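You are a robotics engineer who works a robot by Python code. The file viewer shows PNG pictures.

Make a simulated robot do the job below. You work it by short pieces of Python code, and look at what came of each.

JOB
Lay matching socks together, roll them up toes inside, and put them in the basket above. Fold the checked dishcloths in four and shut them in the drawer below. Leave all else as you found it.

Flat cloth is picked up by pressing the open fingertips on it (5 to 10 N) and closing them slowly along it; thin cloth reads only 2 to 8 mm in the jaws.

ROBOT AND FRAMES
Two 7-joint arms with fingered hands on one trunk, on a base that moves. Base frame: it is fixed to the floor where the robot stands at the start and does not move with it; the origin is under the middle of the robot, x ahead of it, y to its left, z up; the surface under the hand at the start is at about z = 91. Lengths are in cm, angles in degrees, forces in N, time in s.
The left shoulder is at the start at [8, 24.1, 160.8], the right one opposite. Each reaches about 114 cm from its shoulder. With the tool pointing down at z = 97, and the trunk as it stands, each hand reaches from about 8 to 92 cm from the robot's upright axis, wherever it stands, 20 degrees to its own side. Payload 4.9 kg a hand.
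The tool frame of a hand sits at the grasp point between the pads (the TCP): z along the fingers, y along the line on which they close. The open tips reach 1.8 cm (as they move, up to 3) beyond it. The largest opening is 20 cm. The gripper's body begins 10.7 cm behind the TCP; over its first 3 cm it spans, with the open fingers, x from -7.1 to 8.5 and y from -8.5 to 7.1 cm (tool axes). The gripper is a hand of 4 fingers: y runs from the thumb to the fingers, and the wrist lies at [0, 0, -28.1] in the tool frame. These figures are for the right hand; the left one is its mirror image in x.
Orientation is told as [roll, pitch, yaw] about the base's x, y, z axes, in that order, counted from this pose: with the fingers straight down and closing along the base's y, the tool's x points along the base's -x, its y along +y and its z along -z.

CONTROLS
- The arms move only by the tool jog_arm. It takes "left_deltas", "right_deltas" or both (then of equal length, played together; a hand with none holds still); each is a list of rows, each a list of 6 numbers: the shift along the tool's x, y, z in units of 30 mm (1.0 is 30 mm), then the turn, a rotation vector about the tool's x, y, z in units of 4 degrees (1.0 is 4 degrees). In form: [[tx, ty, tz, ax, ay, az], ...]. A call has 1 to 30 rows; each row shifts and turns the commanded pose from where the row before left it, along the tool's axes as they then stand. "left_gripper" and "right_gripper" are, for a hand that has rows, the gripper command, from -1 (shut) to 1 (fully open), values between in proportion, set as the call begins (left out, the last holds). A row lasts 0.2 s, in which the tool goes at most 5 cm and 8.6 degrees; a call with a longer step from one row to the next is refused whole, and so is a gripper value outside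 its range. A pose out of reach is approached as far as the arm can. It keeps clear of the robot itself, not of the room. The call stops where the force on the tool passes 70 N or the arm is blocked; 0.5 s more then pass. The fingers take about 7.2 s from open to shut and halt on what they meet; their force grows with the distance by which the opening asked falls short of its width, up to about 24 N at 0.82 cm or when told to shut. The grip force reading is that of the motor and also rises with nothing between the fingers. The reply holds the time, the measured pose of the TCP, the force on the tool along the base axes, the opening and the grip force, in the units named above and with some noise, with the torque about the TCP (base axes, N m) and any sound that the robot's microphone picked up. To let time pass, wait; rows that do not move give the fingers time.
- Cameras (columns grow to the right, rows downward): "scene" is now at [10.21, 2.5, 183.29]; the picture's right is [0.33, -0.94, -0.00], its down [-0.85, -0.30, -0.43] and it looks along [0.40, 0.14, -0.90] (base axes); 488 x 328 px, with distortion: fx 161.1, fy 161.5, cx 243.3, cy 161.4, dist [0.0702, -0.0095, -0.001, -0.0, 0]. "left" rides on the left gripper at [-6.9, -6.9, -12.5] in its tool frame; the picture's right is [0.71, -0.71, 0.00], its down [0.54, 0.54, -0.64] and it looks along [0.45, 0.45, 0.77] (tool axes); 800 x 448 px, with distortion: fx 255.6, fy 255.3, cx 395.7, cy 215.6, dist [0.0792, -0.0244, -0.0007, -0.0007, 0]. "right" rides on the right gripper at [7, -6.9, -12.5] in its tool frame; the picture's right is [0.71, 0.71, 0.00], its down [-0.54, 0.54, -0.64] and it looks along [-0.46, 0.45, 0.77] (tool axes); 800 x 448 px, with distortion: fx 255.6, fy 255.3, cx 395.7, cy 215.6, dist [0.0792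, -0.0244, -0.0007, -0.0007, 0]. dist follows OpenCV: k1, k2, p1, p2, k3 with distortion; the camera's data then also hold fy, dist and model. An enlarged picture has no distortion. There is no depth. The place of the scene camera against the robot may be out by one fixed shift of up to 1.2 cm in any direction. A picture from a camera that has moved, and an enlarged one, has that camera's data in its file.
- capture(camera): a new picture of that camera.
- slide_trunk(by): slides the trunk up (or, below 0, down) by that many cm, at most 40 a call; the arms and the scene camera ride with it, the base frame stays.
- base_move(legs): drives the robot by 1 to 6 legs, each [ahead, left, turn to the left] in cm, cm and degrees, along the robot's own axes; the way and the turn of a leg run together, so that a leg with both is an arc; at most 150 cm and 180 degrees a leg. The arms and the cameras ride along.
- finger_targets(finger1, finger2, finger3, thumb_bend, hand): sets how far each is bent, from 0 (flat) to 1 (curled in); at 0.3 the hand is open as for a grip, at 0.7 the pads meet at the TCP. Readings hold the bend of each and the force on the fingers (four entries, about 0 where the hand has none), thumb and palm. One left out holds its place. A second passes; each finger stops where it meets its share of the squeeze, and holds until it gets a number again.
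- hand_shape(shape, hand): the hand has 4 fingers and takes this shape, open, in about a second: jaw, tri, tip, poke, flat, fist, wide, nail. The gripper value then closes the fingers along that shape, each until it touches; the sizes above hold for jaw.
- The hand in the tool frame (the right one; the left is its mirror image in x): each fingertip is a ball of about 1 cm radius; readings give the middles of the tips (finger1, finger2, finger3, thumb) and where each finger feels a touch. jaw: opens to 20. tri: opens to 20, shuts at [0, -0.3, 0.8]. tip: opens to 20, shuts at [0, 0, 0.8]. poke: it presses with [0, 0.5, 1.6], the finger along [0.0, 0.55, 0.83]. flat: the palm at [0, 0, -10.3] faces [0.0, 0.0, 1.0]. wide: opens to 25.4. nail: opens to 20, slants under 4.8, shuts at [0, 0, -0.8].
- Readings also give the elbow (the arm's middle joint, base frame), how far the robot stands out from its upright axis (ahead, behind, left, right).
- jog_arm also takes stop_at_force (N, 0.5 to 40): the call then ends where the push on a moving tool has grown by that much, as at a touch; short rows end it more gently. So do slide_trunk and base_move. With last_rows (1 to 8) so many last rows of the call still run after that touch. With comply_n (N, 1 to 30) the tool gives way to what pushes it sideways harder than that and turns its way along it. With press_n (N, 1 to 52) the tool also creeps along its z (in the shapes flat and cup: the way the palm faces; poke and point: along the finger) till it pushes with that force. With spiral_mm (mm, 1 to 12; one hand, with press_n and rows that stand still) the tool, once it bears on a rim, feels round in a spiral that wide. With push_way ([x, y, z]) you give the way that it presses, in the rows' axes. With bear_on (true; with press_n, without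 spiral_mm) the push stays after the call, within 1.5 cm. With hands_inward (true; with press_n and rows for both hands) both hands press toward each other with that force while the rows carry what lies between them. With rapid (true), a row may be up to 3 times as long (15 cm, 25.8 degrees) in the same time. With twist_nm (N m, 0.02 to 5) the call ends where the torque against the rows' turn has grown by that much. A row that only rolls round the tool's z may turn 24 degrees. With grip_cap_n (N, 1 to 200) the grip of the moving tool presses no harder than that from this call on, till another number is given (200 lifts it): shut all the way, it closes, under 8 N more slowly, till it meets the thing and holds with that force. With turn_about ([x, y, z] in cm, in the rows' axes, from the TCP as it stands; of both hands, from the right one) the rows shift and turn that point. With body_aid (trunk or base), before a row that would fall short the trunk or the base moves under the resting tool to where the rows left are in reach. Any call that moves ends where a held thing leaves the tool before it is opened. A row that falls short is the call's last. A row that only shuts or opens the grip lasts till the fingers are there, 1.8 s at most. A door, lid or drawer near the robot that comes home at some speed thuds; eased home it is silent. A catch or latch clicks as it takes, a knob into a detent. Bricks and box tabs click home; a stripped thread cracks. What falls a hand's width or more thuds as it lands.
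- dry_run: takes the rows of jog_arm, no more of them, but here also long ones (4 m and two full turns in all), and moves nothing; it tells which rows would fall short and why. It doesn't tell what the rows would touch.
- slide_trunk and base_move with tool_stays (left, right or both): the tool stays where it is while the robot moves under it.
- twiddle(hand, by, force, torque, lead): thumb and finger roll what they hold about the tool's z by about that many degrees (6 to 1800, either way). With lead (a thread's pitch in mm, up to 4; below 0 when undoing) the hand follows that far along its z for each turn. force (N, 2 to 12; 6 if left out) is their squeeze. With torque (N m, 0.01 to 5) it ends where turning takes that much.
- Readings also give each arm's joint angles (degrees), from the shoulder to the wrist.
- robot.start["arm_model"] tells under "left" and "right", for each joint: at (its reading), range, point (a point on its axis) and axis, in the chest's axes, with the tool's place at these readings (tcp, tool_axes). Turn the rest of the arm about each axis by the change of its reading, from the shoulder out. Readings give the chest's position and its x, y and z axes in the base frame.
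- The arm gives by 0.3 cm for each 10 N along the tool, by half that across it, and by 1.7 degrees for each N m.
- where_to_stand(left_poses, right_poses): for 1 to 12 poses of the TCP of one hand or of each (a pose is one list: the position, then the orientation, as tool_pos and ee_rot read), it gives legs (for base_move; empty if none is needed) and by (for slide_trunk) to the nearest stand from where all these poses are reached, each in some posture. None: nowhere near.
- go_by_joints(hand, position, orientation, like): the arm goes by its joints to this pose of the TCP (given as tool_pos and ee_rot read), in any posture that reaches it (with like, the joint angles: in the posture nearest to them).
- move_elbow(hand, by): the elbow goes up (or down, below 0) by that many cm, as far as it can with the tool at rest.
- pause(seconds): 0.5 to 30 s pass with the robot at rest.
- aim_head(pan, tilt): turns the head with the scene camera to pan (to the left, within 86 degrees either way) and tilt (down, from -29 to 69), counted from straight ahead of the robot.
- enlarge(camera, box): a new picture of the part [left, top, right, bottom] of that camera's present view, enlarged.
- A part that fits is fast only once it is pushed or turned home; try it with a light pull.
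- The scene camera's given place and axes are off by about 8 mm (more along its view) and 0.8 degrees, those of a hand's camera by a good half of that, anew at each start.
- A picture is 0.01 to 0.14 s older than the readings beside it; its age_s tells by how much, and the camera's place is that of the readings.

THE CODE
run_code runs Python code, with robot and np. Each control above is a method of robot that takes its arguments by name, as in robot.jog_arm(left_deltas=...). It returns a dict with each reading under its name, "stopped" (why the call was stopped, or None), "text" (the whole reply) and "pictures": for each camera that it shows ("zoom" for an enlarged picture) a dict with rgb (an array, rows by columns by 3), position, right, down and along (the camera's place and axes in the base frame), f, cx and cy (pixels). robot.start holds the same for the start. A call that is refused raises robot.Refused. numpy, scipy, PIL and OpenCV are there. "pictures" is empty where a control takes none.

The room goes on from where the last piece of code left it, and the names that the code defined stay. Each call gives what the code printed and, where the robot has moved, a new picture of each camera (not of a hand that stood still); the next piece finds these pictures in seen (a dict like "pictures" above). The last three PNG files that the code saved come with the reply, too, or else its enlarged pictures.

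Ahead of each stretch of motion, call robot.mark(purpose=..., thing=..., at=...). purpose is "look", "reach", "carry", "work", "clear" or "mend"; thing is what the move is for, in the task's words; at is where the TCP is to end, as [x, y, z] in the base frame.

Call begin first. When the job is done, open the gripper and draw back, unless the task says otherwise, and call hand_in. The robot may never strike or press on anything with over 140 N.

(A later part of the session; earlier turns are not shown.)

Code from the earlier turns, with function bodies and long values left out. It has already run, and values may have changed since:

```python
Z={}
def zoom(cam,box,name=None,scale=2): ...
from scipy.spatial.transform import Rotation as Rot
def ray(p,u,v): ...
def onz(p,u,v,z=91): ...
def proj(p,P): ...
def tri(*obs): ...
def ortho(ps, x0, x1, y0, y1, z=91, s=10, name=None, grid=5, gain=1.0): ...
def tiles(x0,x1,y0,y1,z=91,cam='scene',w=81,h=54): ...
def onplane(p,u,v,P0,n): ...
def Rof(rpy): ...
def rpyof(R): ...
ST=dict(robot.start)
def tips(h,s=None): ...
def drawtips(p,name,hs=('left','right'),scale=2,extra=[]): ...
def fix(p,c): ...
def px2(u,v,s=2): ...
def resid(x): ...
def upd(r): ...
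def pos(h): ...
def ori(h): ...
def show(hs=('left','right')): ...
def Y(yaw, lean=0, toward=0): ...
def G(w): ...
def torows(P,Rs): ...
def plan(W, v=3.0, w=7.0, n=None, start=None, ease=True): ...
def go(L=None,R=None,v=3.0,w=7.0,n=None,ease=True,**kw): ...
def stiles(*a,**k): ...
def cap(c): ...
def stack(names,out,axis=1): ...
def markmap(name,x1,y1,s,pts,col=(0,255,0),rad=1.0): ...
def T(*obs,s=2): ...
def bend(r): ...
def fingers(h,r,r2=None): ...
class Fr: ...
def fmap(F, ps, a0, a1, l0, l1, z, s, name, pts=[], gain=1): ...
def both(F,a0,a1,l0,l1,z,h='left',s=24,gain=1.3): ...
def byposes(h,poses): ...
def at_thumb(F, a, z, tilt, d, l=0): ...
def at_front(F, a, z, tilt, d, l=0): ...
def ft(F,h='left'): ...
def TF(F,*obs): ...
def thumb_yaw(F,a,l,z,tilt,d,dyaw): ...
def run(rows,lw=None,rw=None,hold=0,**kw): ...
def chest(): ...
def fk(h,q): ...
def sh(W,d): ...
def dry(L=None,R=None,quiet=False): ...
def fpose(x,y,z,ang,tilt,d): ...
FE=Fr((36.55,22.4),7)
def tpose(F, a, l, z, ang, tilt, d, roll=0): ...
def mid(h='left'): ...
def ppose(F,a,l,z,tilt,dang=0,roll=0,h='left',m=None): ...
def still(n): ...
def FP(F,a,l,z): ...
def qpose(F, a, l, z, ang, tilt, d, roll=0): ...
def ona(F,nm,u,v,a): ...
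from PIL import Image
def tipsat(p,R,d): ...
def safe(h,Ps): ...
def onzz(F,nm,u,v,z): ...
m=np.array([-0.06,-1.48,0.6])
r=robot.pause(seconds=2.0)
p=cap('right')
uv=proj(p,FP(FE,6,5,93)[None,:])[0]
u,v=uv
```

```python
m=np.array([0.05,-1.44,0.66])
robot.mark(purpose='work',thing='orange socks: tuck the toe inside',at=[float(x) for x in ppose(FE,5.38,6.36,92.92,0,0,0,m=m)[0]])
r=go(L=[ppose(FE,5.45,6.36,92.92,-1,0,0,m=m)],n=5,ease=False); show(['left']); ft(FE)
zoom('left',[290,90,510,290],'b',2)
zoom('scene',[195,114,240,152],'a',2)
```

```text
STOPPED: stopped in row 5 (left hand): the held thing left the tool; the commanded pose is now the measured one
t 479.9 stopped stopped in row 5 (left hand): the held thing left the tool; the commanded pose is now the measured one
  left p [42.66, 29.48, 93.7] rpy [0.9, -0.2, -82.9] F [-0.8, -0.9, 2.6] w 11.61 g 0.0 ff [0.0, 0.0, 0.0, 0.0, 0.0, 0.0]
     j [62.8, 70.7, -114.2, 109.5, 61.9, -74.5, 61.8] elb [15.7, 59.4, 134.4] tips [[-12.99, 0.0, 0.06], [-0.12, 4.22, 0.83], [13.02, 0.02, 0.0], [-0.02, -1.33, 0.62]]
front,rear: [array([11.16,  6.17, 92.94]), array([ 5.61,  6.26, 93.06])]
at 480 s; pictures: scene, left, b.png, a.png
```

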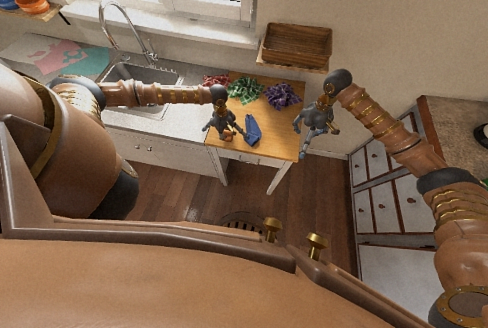

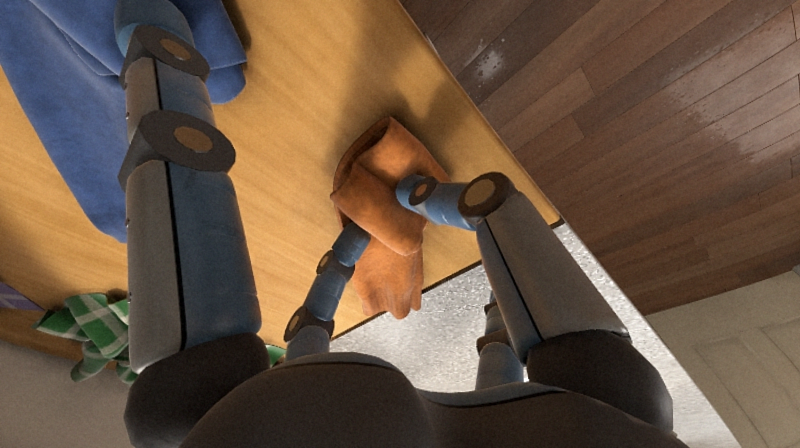

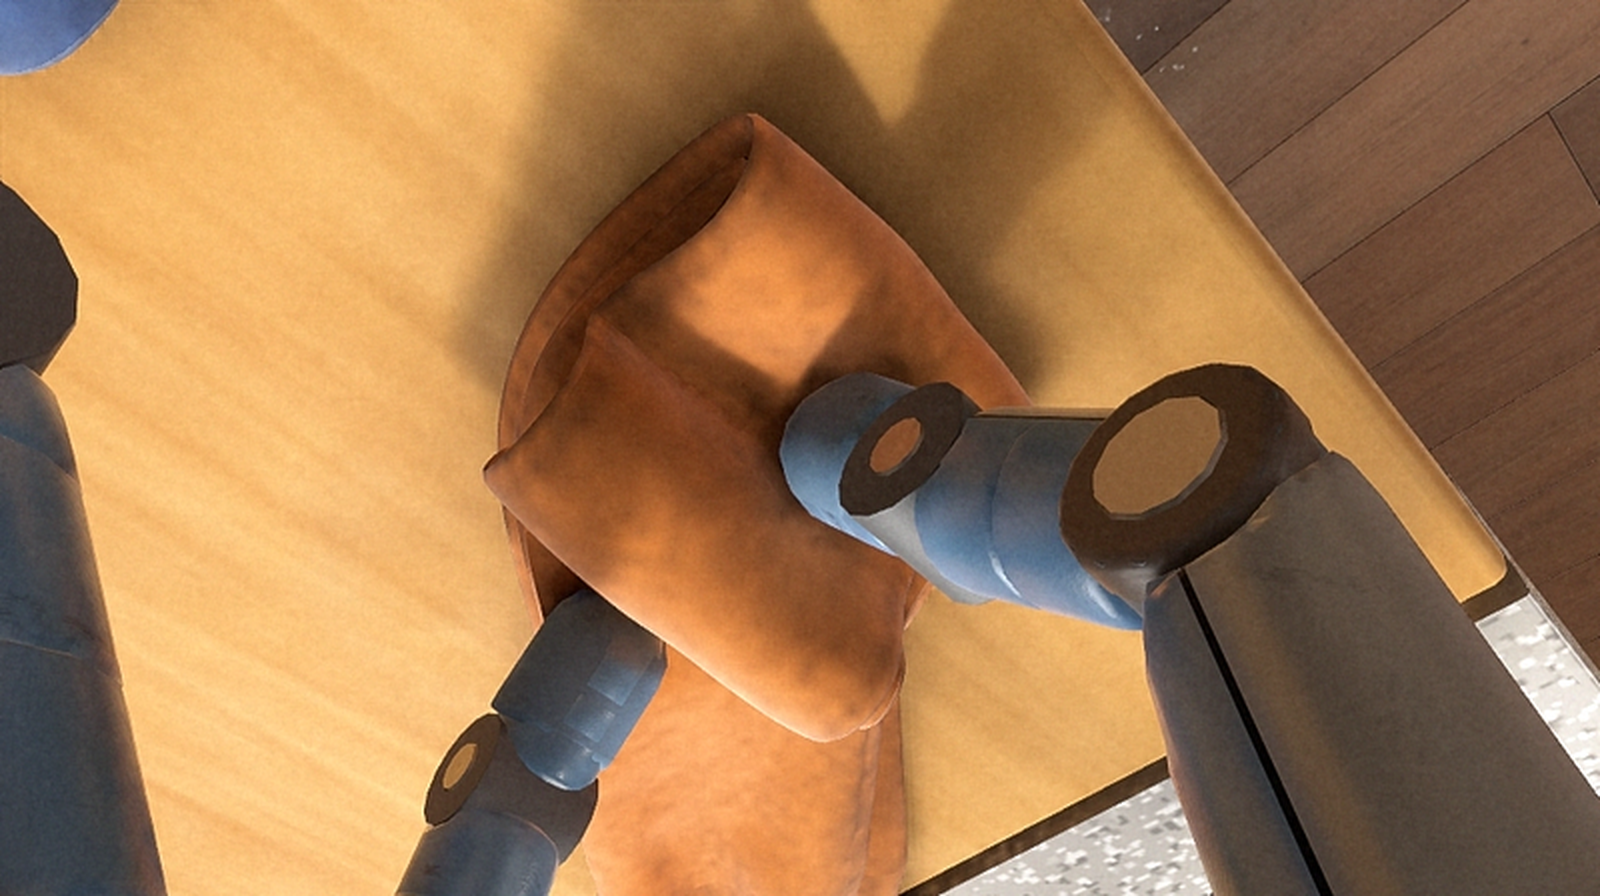

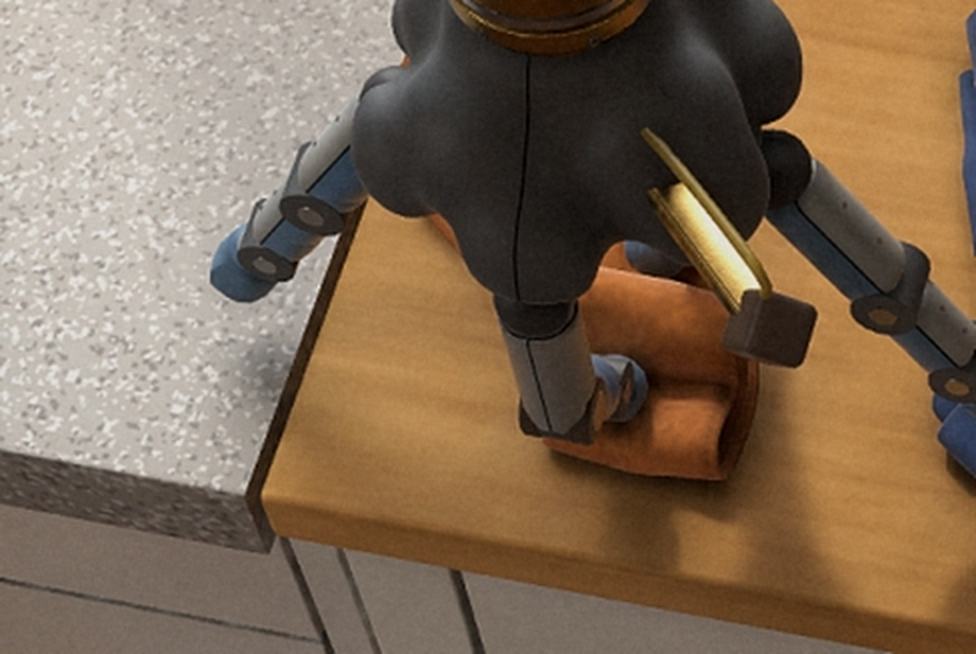

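```python
robot.mark(purpose='reach',thing='orange socks: cuffs',at=[float(x) for x in FP(FE,15.5,15,93)])
m0=np.array([0,0,0.8])
W=[(pos('left')+np.array([0.3,0,3.6]),None),ppose(FE,11,10,101,0,-8,0,m=m0),ppose(FE,14.5,14,101,0,-15,0,m=m0)]
r=go(L=W,v=1.5,lw=7.5); show(['left']); ft(FE)
zoom('scene',[195,114,240,152],'a',2)
both(FE,-2,26,-2,24,92.0,'left',30)
```

```text
t 483.9 stopped None
  left p [49.21, 38.0, 101.8] rpy [0.3, -0.1, -98.0] F [0.4, -0.9, 0.2] w 7.49 g 0.1 ff [0.0, 0.0, 0.1, 0.0, 0.1, 0.0]
     j [63.9, 78.9, -106.7, 102.3, 74.9, -76.0, 33.9] elb [16.1, 61.5, 140.9] tips [[-14.62, -0.02, -1.25], [0.03, 4.74, 0.76], [14.52, -0.09, -1.37], [-0.03, -4.73, 0.79]]
front,rear: [array([ 19.06,  12.74, 101.06]), array([  9.89,  15.13, 100.99])]
at 484 s; pictures: scene, left, a.png, o.png
```

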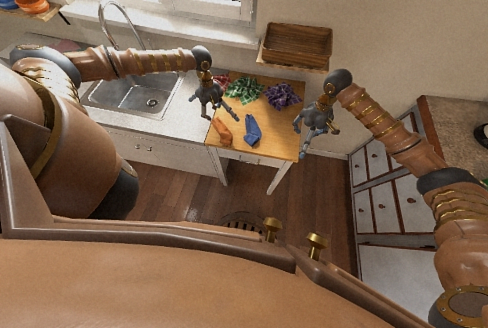

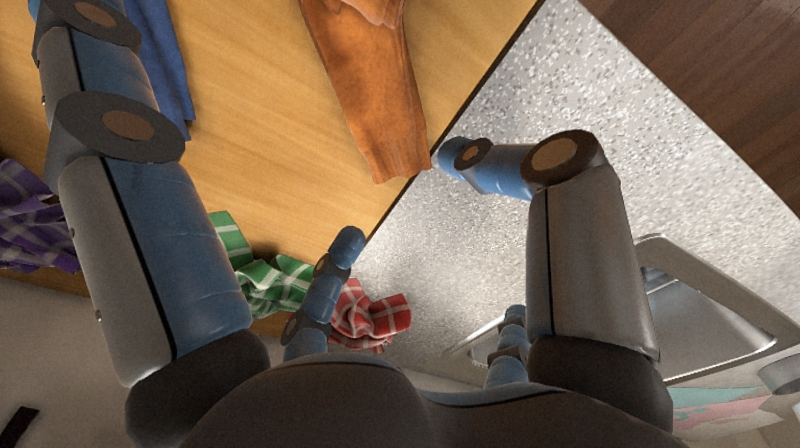

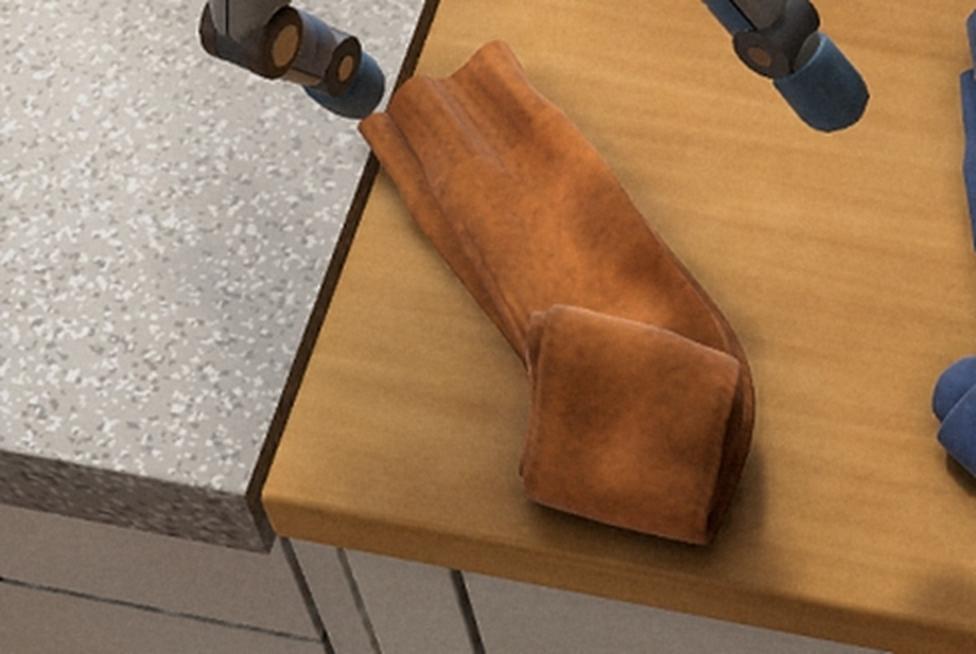

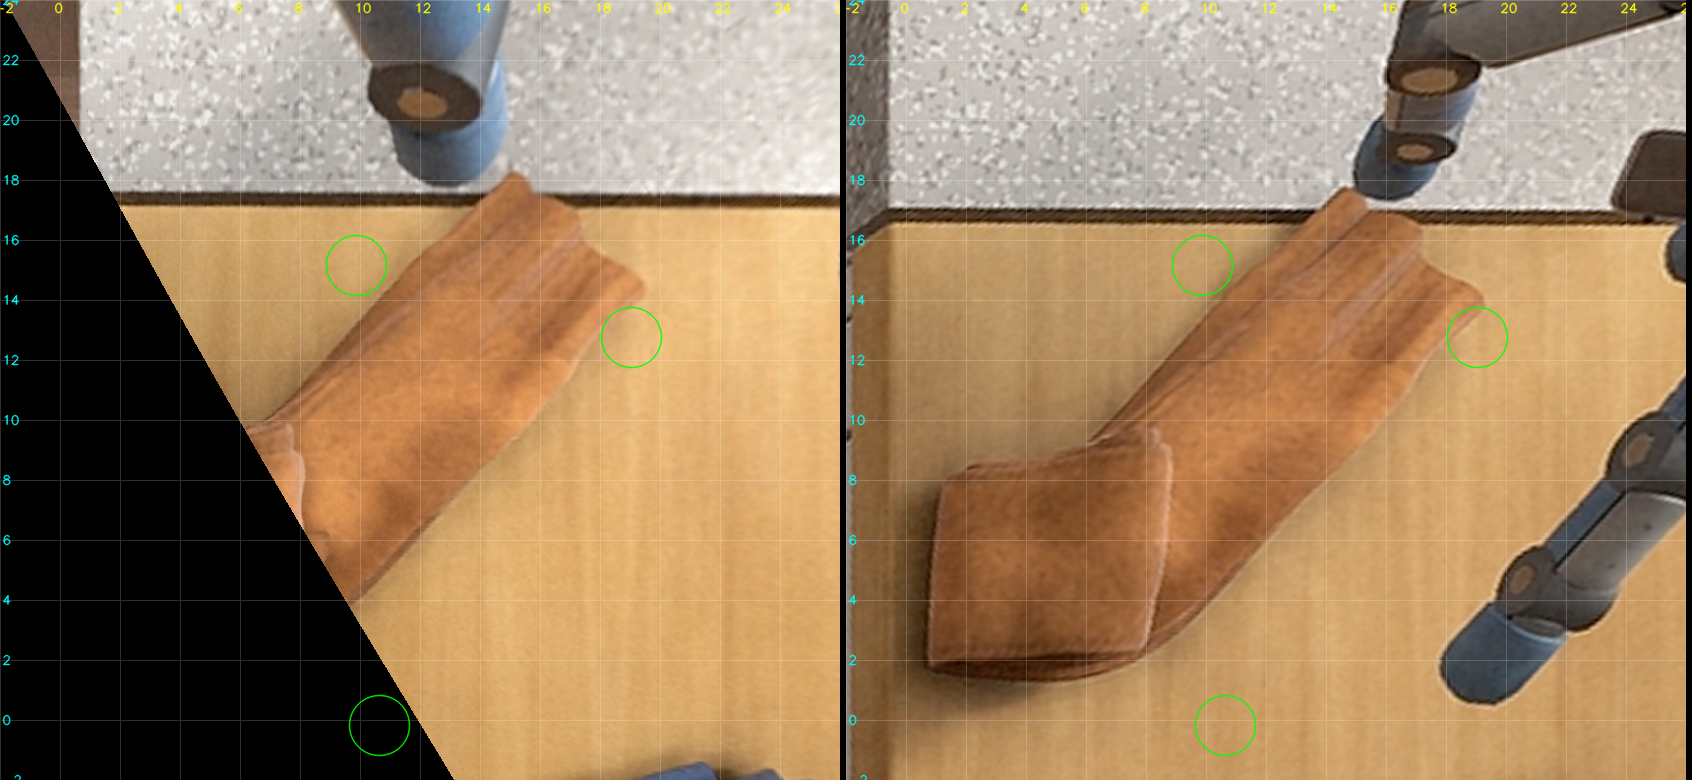

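```python
zoom('left',[290,0,430,80],'b',2)
zoom('scene',[212,129,236,150],'a',2)
```

```text
at 484 s; pictures: b.png, a.png
```

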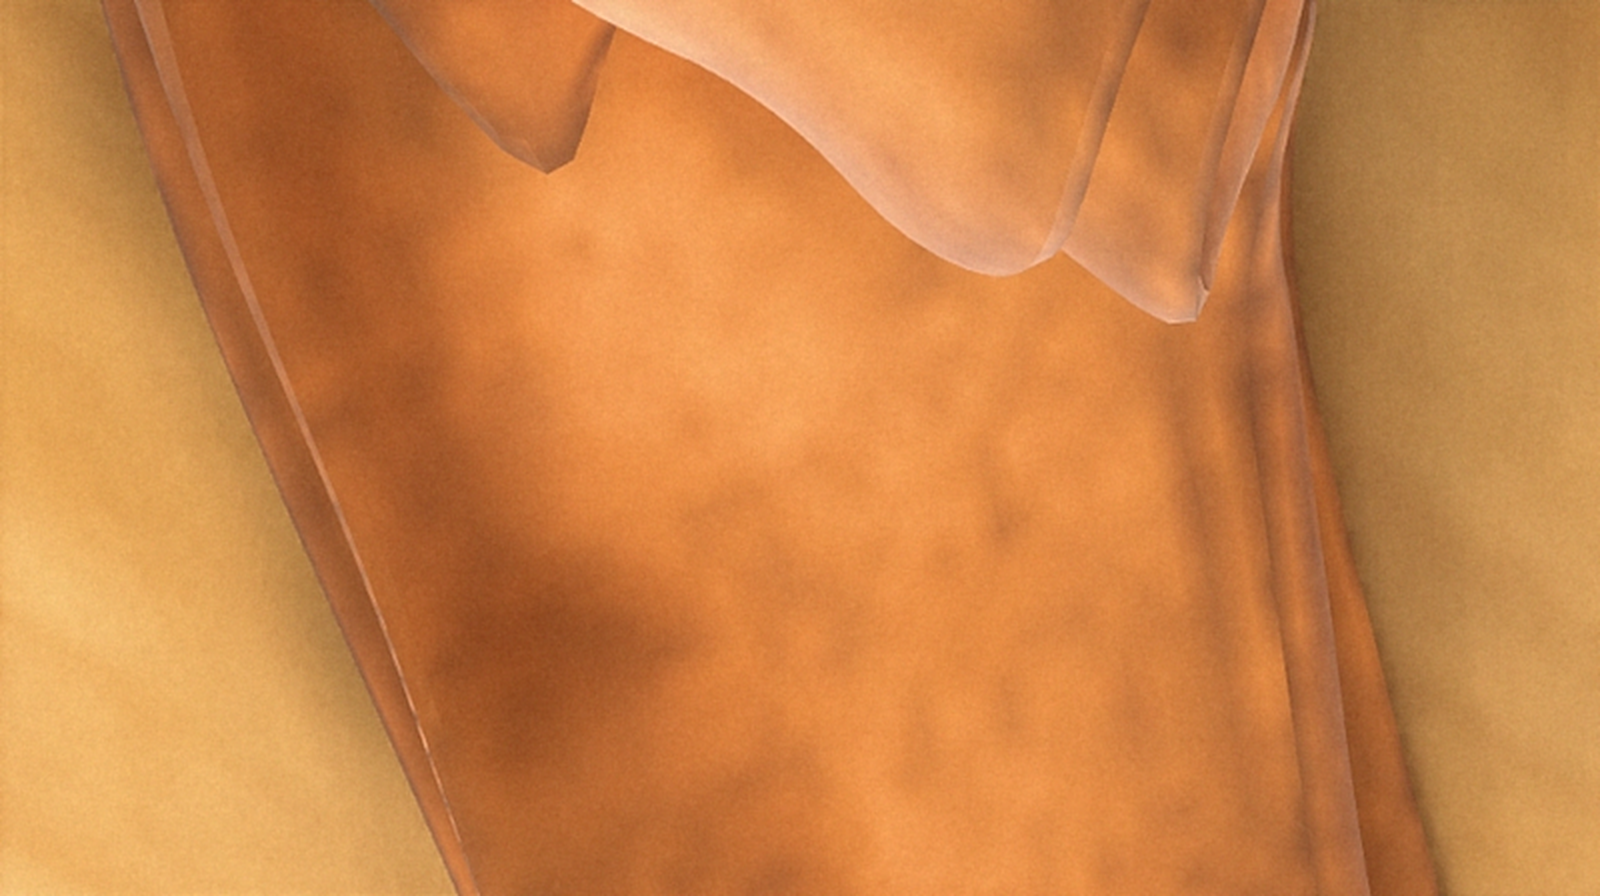

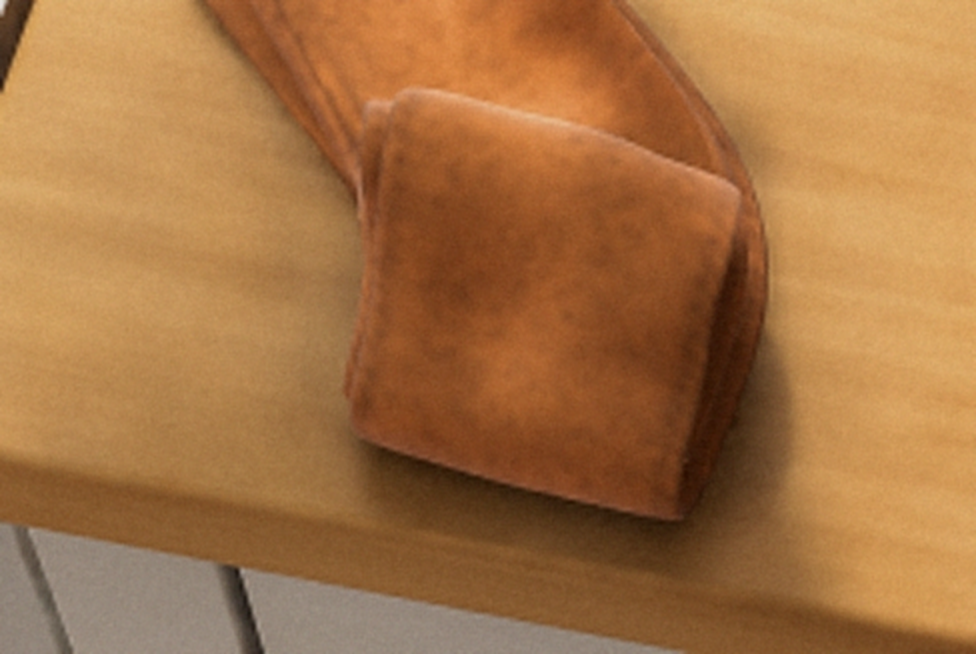

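```python
d=10.4
P=ppose(FE,15.2,14.3,92.45,0,-15,0,m=m0)
print(tipsat(*P,d).tolist())
robot.mark(purpose='reach',thing='orange socks: cuffs',at=[float(x) for x in P[0]])
r=go(L=[P],v=2.2,lw=d-1.9); show(['left']); ft(FE)
zoom('left',[290,90,510,290],'b',2)
import inspect
```

```text
[[11.4, 0.2, 94.6], [20.2, 13.0, 92.4], [19.0, 28.4, 94.5], [10.2, 15.6, 92.4]]
t 485.4 stopped None
  left p [49.88, 38.44, 93.14] rpy [-0.2, 0.1, -98.0] F [-1.0, -1.2, 0.4] w 8.47 g 0.1 ff [0.0, 0.1, 0.1, 0.0, 0.0, 0.1]
     j [61.4, 73.6, -111.6, 94.0, 70.9, -70.7, 31.2] elb [17.1, 59.5, 136.5] tips [[-14.62, -0.02, -1.25], [0.02, 5.17, 0.76], [14.52, -0.09, -1.37], [0.0, -5.15, 0.82]]
front,rear: [array([20.18, 12.98, 92.36]), array([10.21, 15.63, 92.34])]
at 485 s; pictures: scene, left, b.png
```

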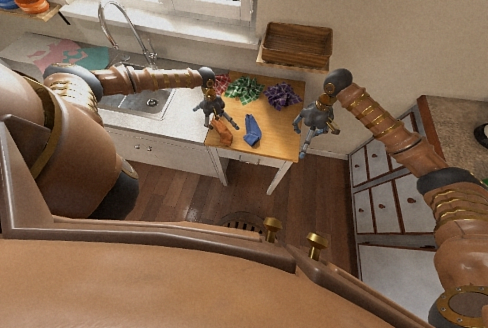

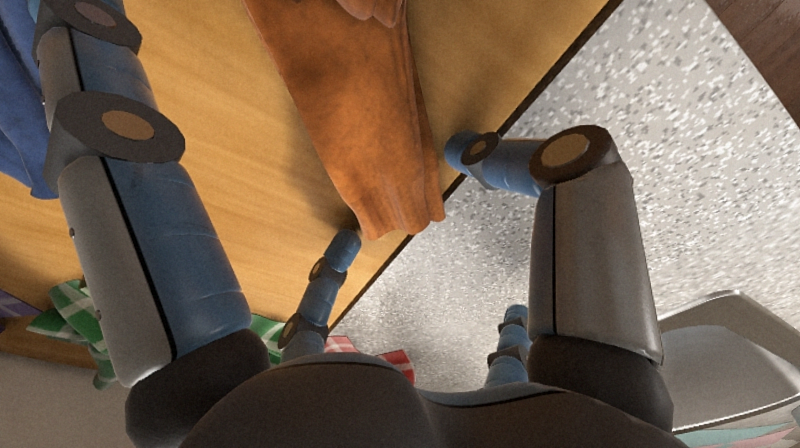

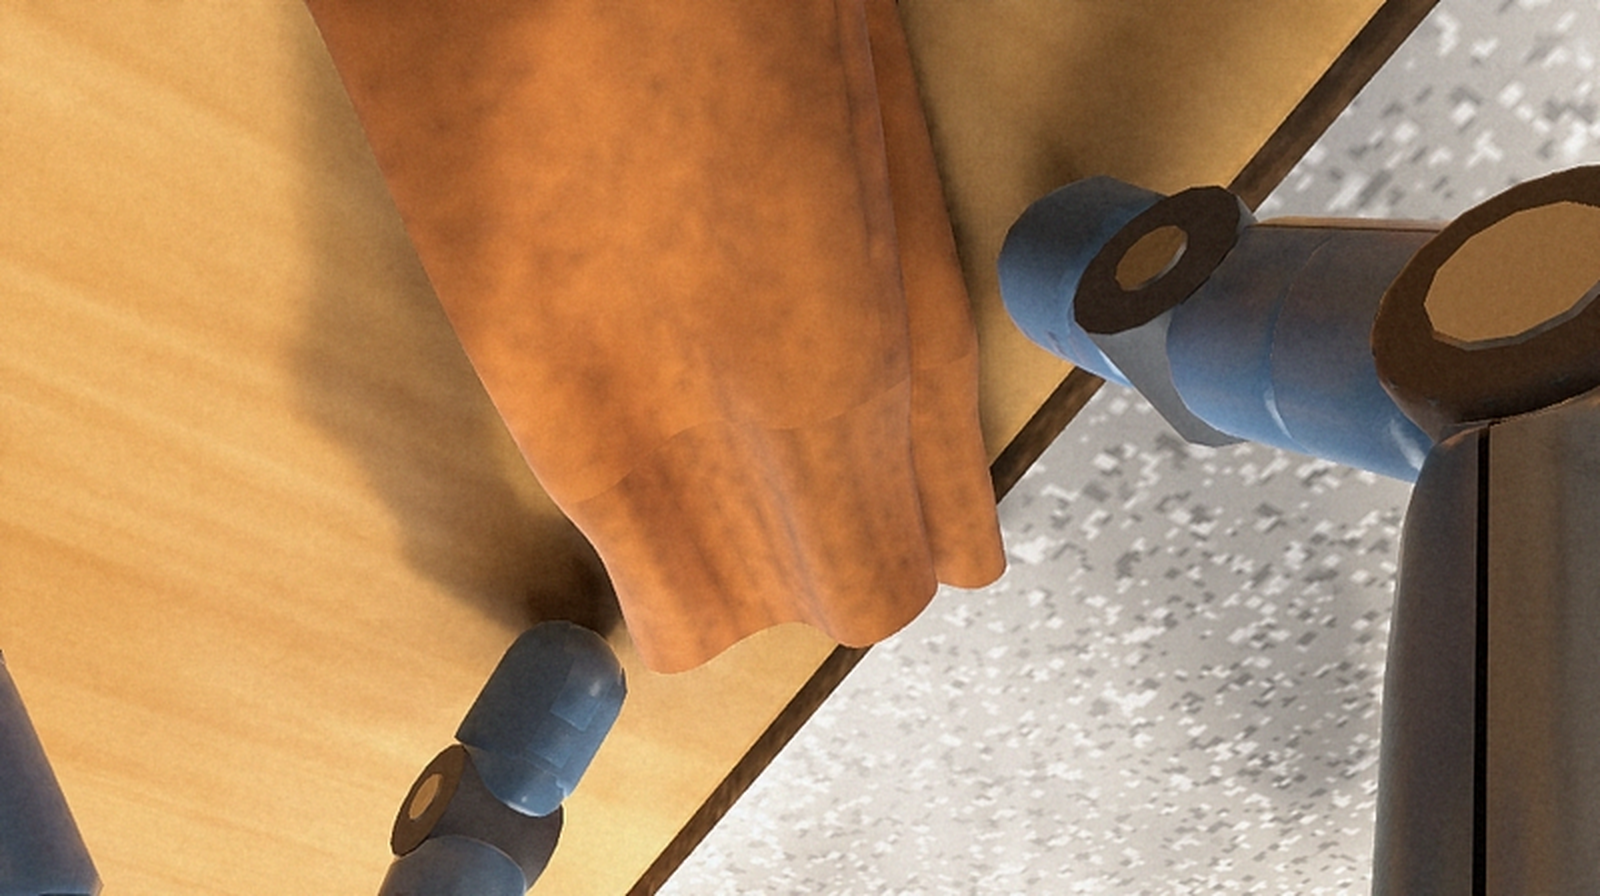

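```python
P=ppose(FE,15.15,14.2,92.27,0,-22,0,m=m0)
r=go(L=[P],n=2,ease=False)
r=run({'left':still(16)},lw=0.0,press_n=4); show(['left']); ft(FE); print([FE.of(t).round(1) for t in tips('left')])
zoom('left',[290,90,510,290],'b',2)
zoom('scene',[195,114,240,152],'a',2)
```

```text
t 492.7 stopped None
  left p [49.91, 38.37, 93.33] rpy [-0.1, -0.1, -105.2] F [1.3, -1.4, 3.8] w 0.0 g 7.9 ff [0.0, 2.6, 0.0, 0.0, 0.1, 0.1]
     j [61.2, 74.0, -111.8, 94.1, 71.4, -70.3, 24.0] elb [17.19, 59.6, 136.9] tips [[-11.57, 0.04, 0.75], [0.07, 1.15, 1.16], [12.31, -0.04, 0.41], [0.01, -1.03, 1.09]]
front,rear: [array([16.3 , 13.85, 92.17]), array([14.25, 14.62, 92.24])]
[array([10.9,  3.5, 92.6]), array([16.3, 13.9, 92.2]), array([19.8, 25.6, 92.9]), array([14.3, 14.6, 92.2])]
at 493 s; pictures: scene, left, b.png, a.png
```

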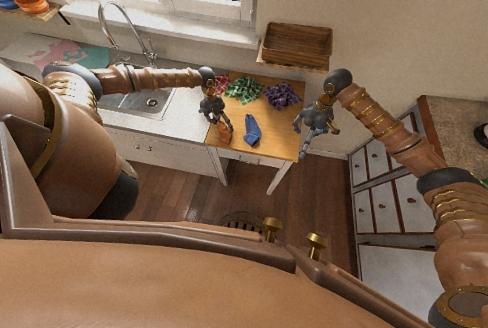

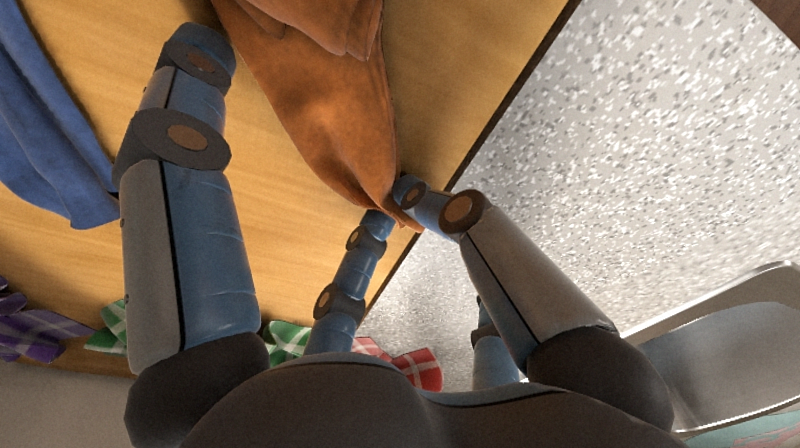

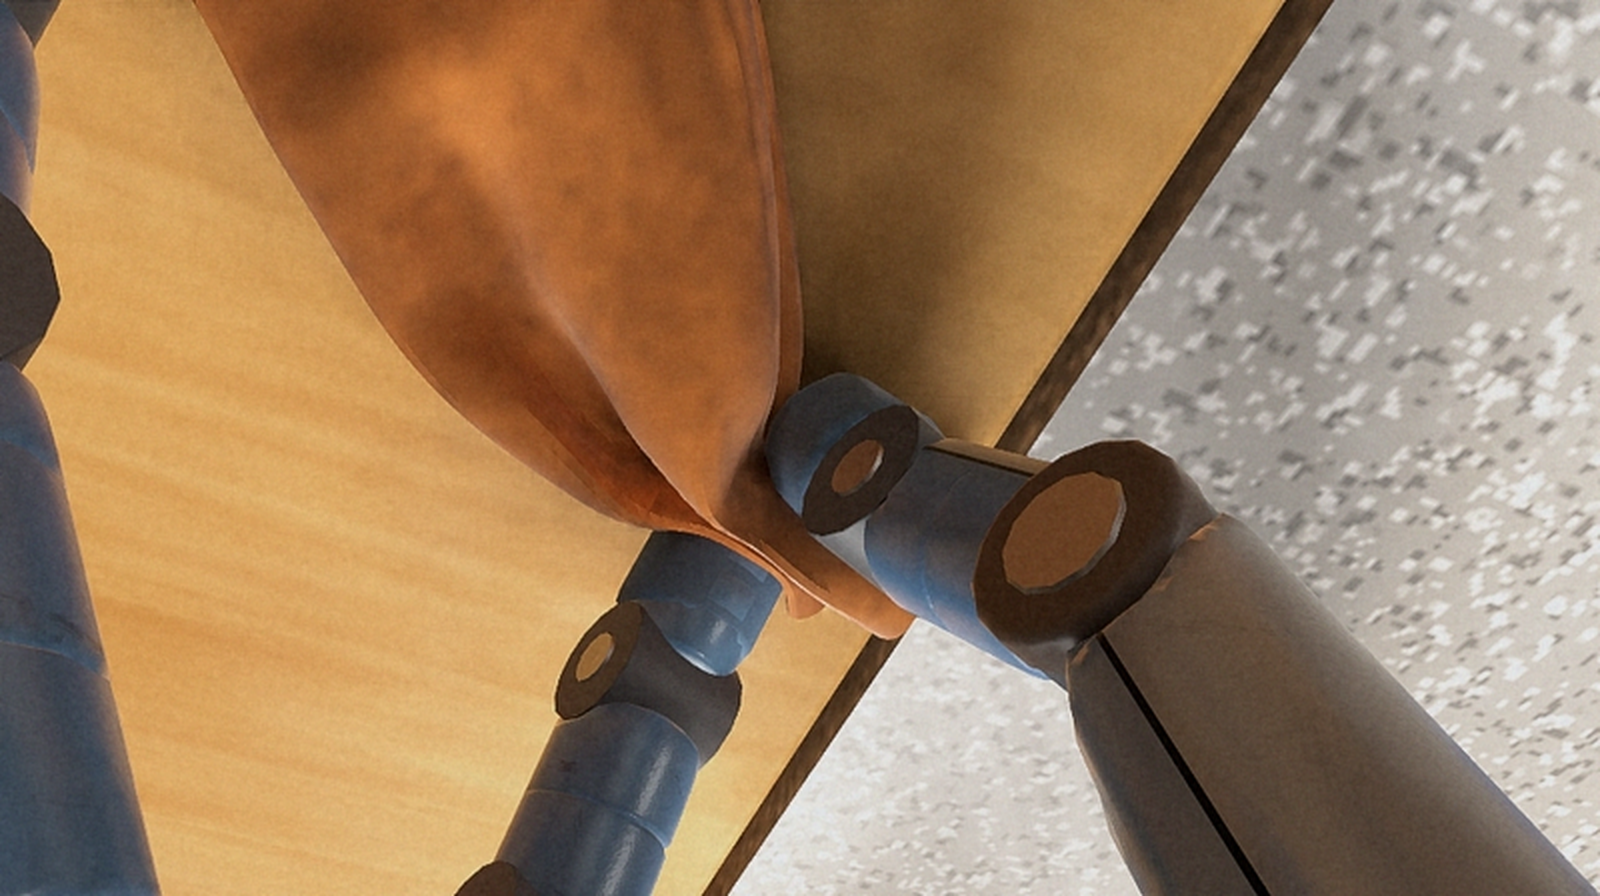

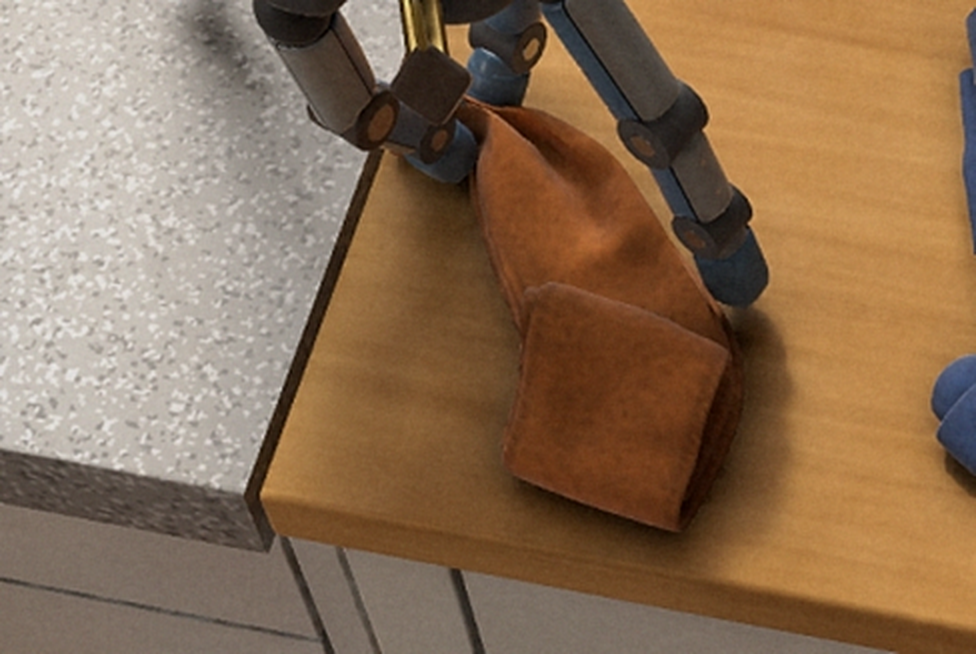

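```python
for u,v,z in [(505,470,92.3),(680,530,92.2),(730,350,93.2),(545,285,93.2),(742,390,91.5),(520,335,91.5)]: print(onzz(FE,'a',u,v,z))
P0=pos('left')+ori('left')@mid('left'); R0=ori('left'); print(FE.of(P0))
def wrapR(R0,legang,pitch,dyaw):
    u=Fr((0,0),legang).u; n=np.cross(u,[0,0,1.0])
    return Rot.from_rotvec([0,0,np.radians(dyaw)]).as_matrix()@Rot.from_rotvec(n*np.radians(pitch)).as_matrix()@R0
def atp(P,R,h='left'): return (np.array(P)-R@mid(h),R)
TW=[(14.6,13.6,95.6,10,0),(12.6,11.3,99.0,22,-6),(9.8,8.2,100.3,35,-16),(5.9,6.7,99.0,48,-26),(3.3,5.9,96.8,58,-33),(2.3,5.6,95.4,62,-36)]
W=[atp(FP(FE,a,l,z),wrapR(R0,7+58,p,y)) for a,l,z,p,y in TW]
def tipsnow(p,R,h='left'):
    T_=(tips(h)-pos(h))@ori(h)
    return np.array([FE.of(p+R@t) for t in T_]).round(1)
for P in W: print(tipsnow(*P).tolist(), FE.of(P[0]+P[1]@np.array([0,0,-28.1])).round(1))
dry(L=W)
```

```text
[ 3.75 10.32 92.3 ]
[ 2.78  3.96 92.2 ]
[ 9.51  3.85 93.2 ]
[10.76 10.77 93.2 ]
[ 9.1   3.44 91.5 ]
[ 9.66 11.59 91.5 ]
[15.27 14.24 92.2 ]
[[10.3, 2.9, 94.0], [15.6, 13.2, 95.6], [19.0, 24.7, 98.4], [13.6, 14.0, 95.6]] [ 11.9   9.3 124.4]
[[7.5, 1.6, 95.1], [13.6, 10.8, 99.0], [17.6, 21.3, 104.2], [11.6, 11.8, 99.0]] [  5.9   2.7 126.1]
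[[4.0, 0.3, 94.1], [10.7, 7.5, 100.4], [15.4, 16.2, 107.8], [8.9, 8.9, 100.2]] [ -2.7  -3.  124.2]
[[0.2, 0.8, 90.8], [6.6, 5.9, 99.1], [11.2, 12.6, 108.4], [5.2, 7.5, 98.9]] [-12.5  -4.8 118.6]
[[-1.7, 1.4, 87.3], [3.9, 5.0, 97.0], [7.6, 10.3, 107.4], [2.7, 6.8, 96.6]] [-19.2  -4.6 112.3]
[[-2.3, 1.6, 85.5], [2.8, 4.7, 95.6], [6.2, 9.5, 106.4], [1.8, 6.5, 95.2]] [-21.6  -4.1 109.1]
left hand would fall short: row 22, 23, 24, 25 (row 22: the arm is stretched; short by 2.0 cm and 7.0 degrees; no clear posture reaches the last pose from here; it does with the base 10.0 cm ahead and 0.0 to the left and the trunk moved by -30.0; with body_aid the robot looks for a place from which the rows are in reach)
at 493 s; pictures: scene
```

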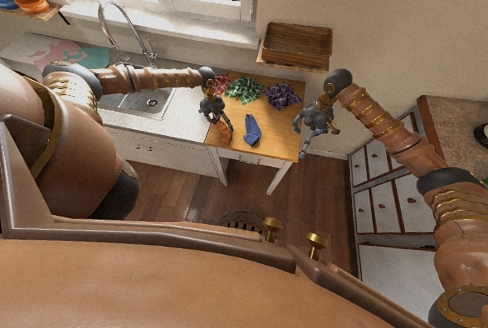

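```python
print(onzz(FE,'a',265,495,91.1),onzz(FE,'a',700,585,91.1),onzz(FE,'a',445,150,92.2))
both(FE,-2,22,-2,22,92.3,'left',32)
```

```text
[ 1.72 18.44 91.1 ] [ 1.46  3.02 91.1 ] [16.34 16.2  92.2 ]
at 493 s; pictures: o.png
```

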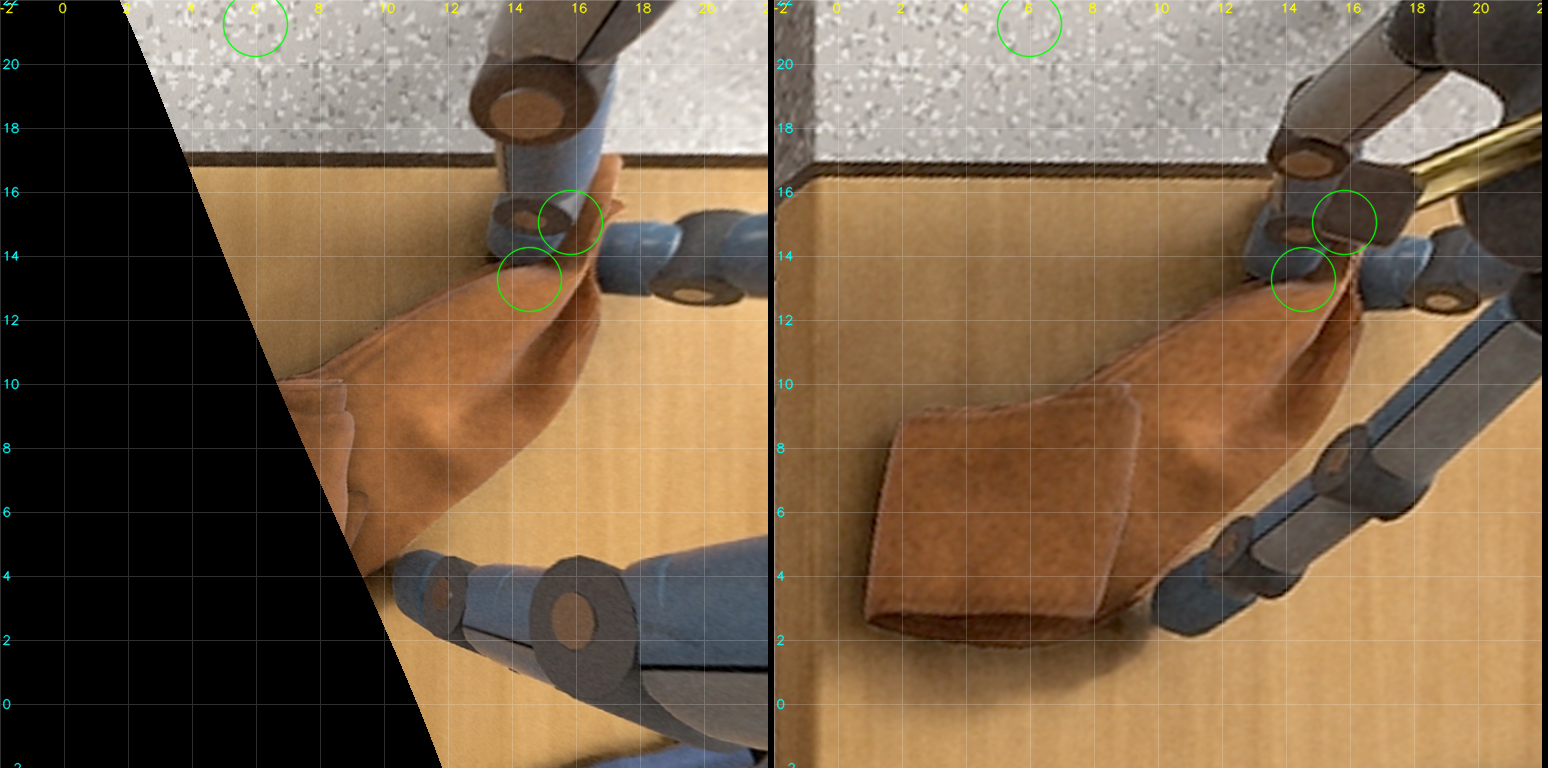

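```python
R0=np.diag([-1.,1,-1])
ft(FE)
import builtins
names=set()
for n_,f_ in list(globals().items()):
    if inspect.isfunction(f_) and f_.__module__==Rof.__module__:
        names|={x for x in f_.__code__.co_names if x in globals() and not inspect.isfunction(globals()[x]) and not inspect.ismodule(globals()[x])}
print(names)
```

```text
front,rear: [array([16.3 , 13.85, 92.17]), array([14.25, 14.62, 92.24])]
{'poses', 'PH', 'R', 'Z', 'R0', 'OBS', 'FE', 'u', 'AM', 'PchipInterpolator', 'F', 'robot', 'ps0', 'v', 'CAL', 'Rot', 'ST', 'Slerp', 'Fr'}
at 493 s; pictures: none, as the robot has not moved
```

```python
def ZF(n):
    p=Z[n]
    return fix(p,'scene') if np.linalg.norm(np.array(p['position'])-np.array(ST['chest position']))<35 else p
def onzz(F,nm,u,v,z): return F.of(onz(ZF(nm),u/2,v/2,z)).round(2)
Rg=ori('left')
TW=[(14.6,13.6,95.5,10,0),(12.8,11.5,98.7,22,-6),(10.2,8.6,99.9,35,-16),(6.7,7.2,98.8,48,-26),(4.2,6.5,96.8,58,-33),(3.2,6.2,95.4,62,-36)]
W=[atp(FP(FE,a,l,z),wrapR(Rg,7+62,p,y)) for a,l,z,p,y in TW]
for P in W: print(tipsnow(*P).tolist(), FE.of(P[0]+P[1]@np.array([0,0,-28.1])).round(1))
dry(L=W)
```

```text
[[10.2, 3.0, 93.9], [15.6, 13.2, 95.5], [19.0, 24.7, 98.3], [13.6, 14.0, 95.5]] [ 12.2   9.1 124.3]
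[[7.7, 1.9, 94.7], [13.8, 11.0, 98.7], [17.9, 21.4, 103.9], [11.8, 12.0, 98.7]] [  6.7   2.4 125.8]
[[4.3, 0.8, 93.6], [11.1, 7.9, 99.9], [15.9, 16.4, 107.5], [9.3, 9.3, 99.9]] [ -1.4  -3.4 123.8]
[[0.9, 1.6, 90.5], [7.4, 6.4, 98.9], [12.1, 12.8, 108.3], [6.0, 8.0, 98.7]] [-10.9  -5.6 118.4]
[[-0.9, 2.4, 87.2], [4.8, 5.6, 96.9], [8.7, 10.5, 107.5], [3.6, 7.4, 96.7]] [-17.5  -5.5 112.3]
[[-1.5, 2.6, 85.4], [3.8, 5.3, 95.5], [7.2, 9.6, 106.5], [2.6, 7.1, 95.3]] [-20.   -5.1 109.1]
every row is in reach
at 493 s; pictures: scene
```

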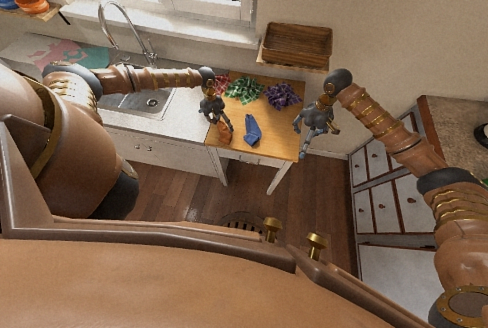

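```python
r=robot.finger_targets(hand='left',finger1=0,finger3=0,finger2=0.74,thumb_bend=0.74); upd(r); show(['left'])
TW=[(14.6,13.5,95.2,8,0),(12.9,11.6,98.2,20,-6),(10.2,8.7,99.4,33,-16)]
W=[atp(FP(FE,a,l,z),wrapR(Rg,7+62,p,y)) for a,l,z,p,y in TW]
robot.mark(purpose='work',thing='orange socks: wrap the legs over the roll',at=[float(x) for x in FP(FE,3.5,6.2,95.5)])
r=go(L=W,v=1.5,w=5); show(['left']); print([FE.of(t).round(1) for t in tips('left')])
zoom('left',[250,0,530,290],'b',2)
zoom('scene',[195,114,240,152],'a',2)
```

```text
t 494.1 stopped None
  left p [49.81, 38.41, 93.31] rpy [-0.3, -0.1, -105.2] F [-1.0, -1.1, 4.4] w 10.58 g 1.9 ff [0.0, 3.4, 0.0, 0.1, 0.1, 0.0]
     j [61.2, 74.0, -111.8, 94.1, 71.4, -70.4, 24.0] elb [17.2, 59.6, 136.8] tips [[-11.99, 0.14, 0.42], [-0.01, 1.42, 1.15], [12.75, -0.01, 0.19], [-0.02, -0.87, 0.83]]
t 496.9 stopped None
  left p [45.11, 31.85, 100.05] rpy [3.7, 32.6, -119.9] F [-1.4, -1.5, -1.0] w 12.56 g 0.0 ff [0.0, 0.0, 0.0, 0.0, 0.0, 0.0]
     j [49.6, 81.6, -123.4, 120.2, 40.2, -89.9, 52.7] elb [24.4, 55.3, 142.0] tips [[-14.02, -0.02, -1.06], [0.01, 1.74, 1.27], [12.89, 0.0, -0.02], [-0.03, -0.38, 0.52]]
[array([ 2.1, -1.5, 93.4]), array([11.5,  7.7, 99.1]), array([ 16.2,  17. , 107. ]), array([ 9.5,  8.8, 99.6])]
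at 497 s; pictures: scene, left, b.png, a.png
```

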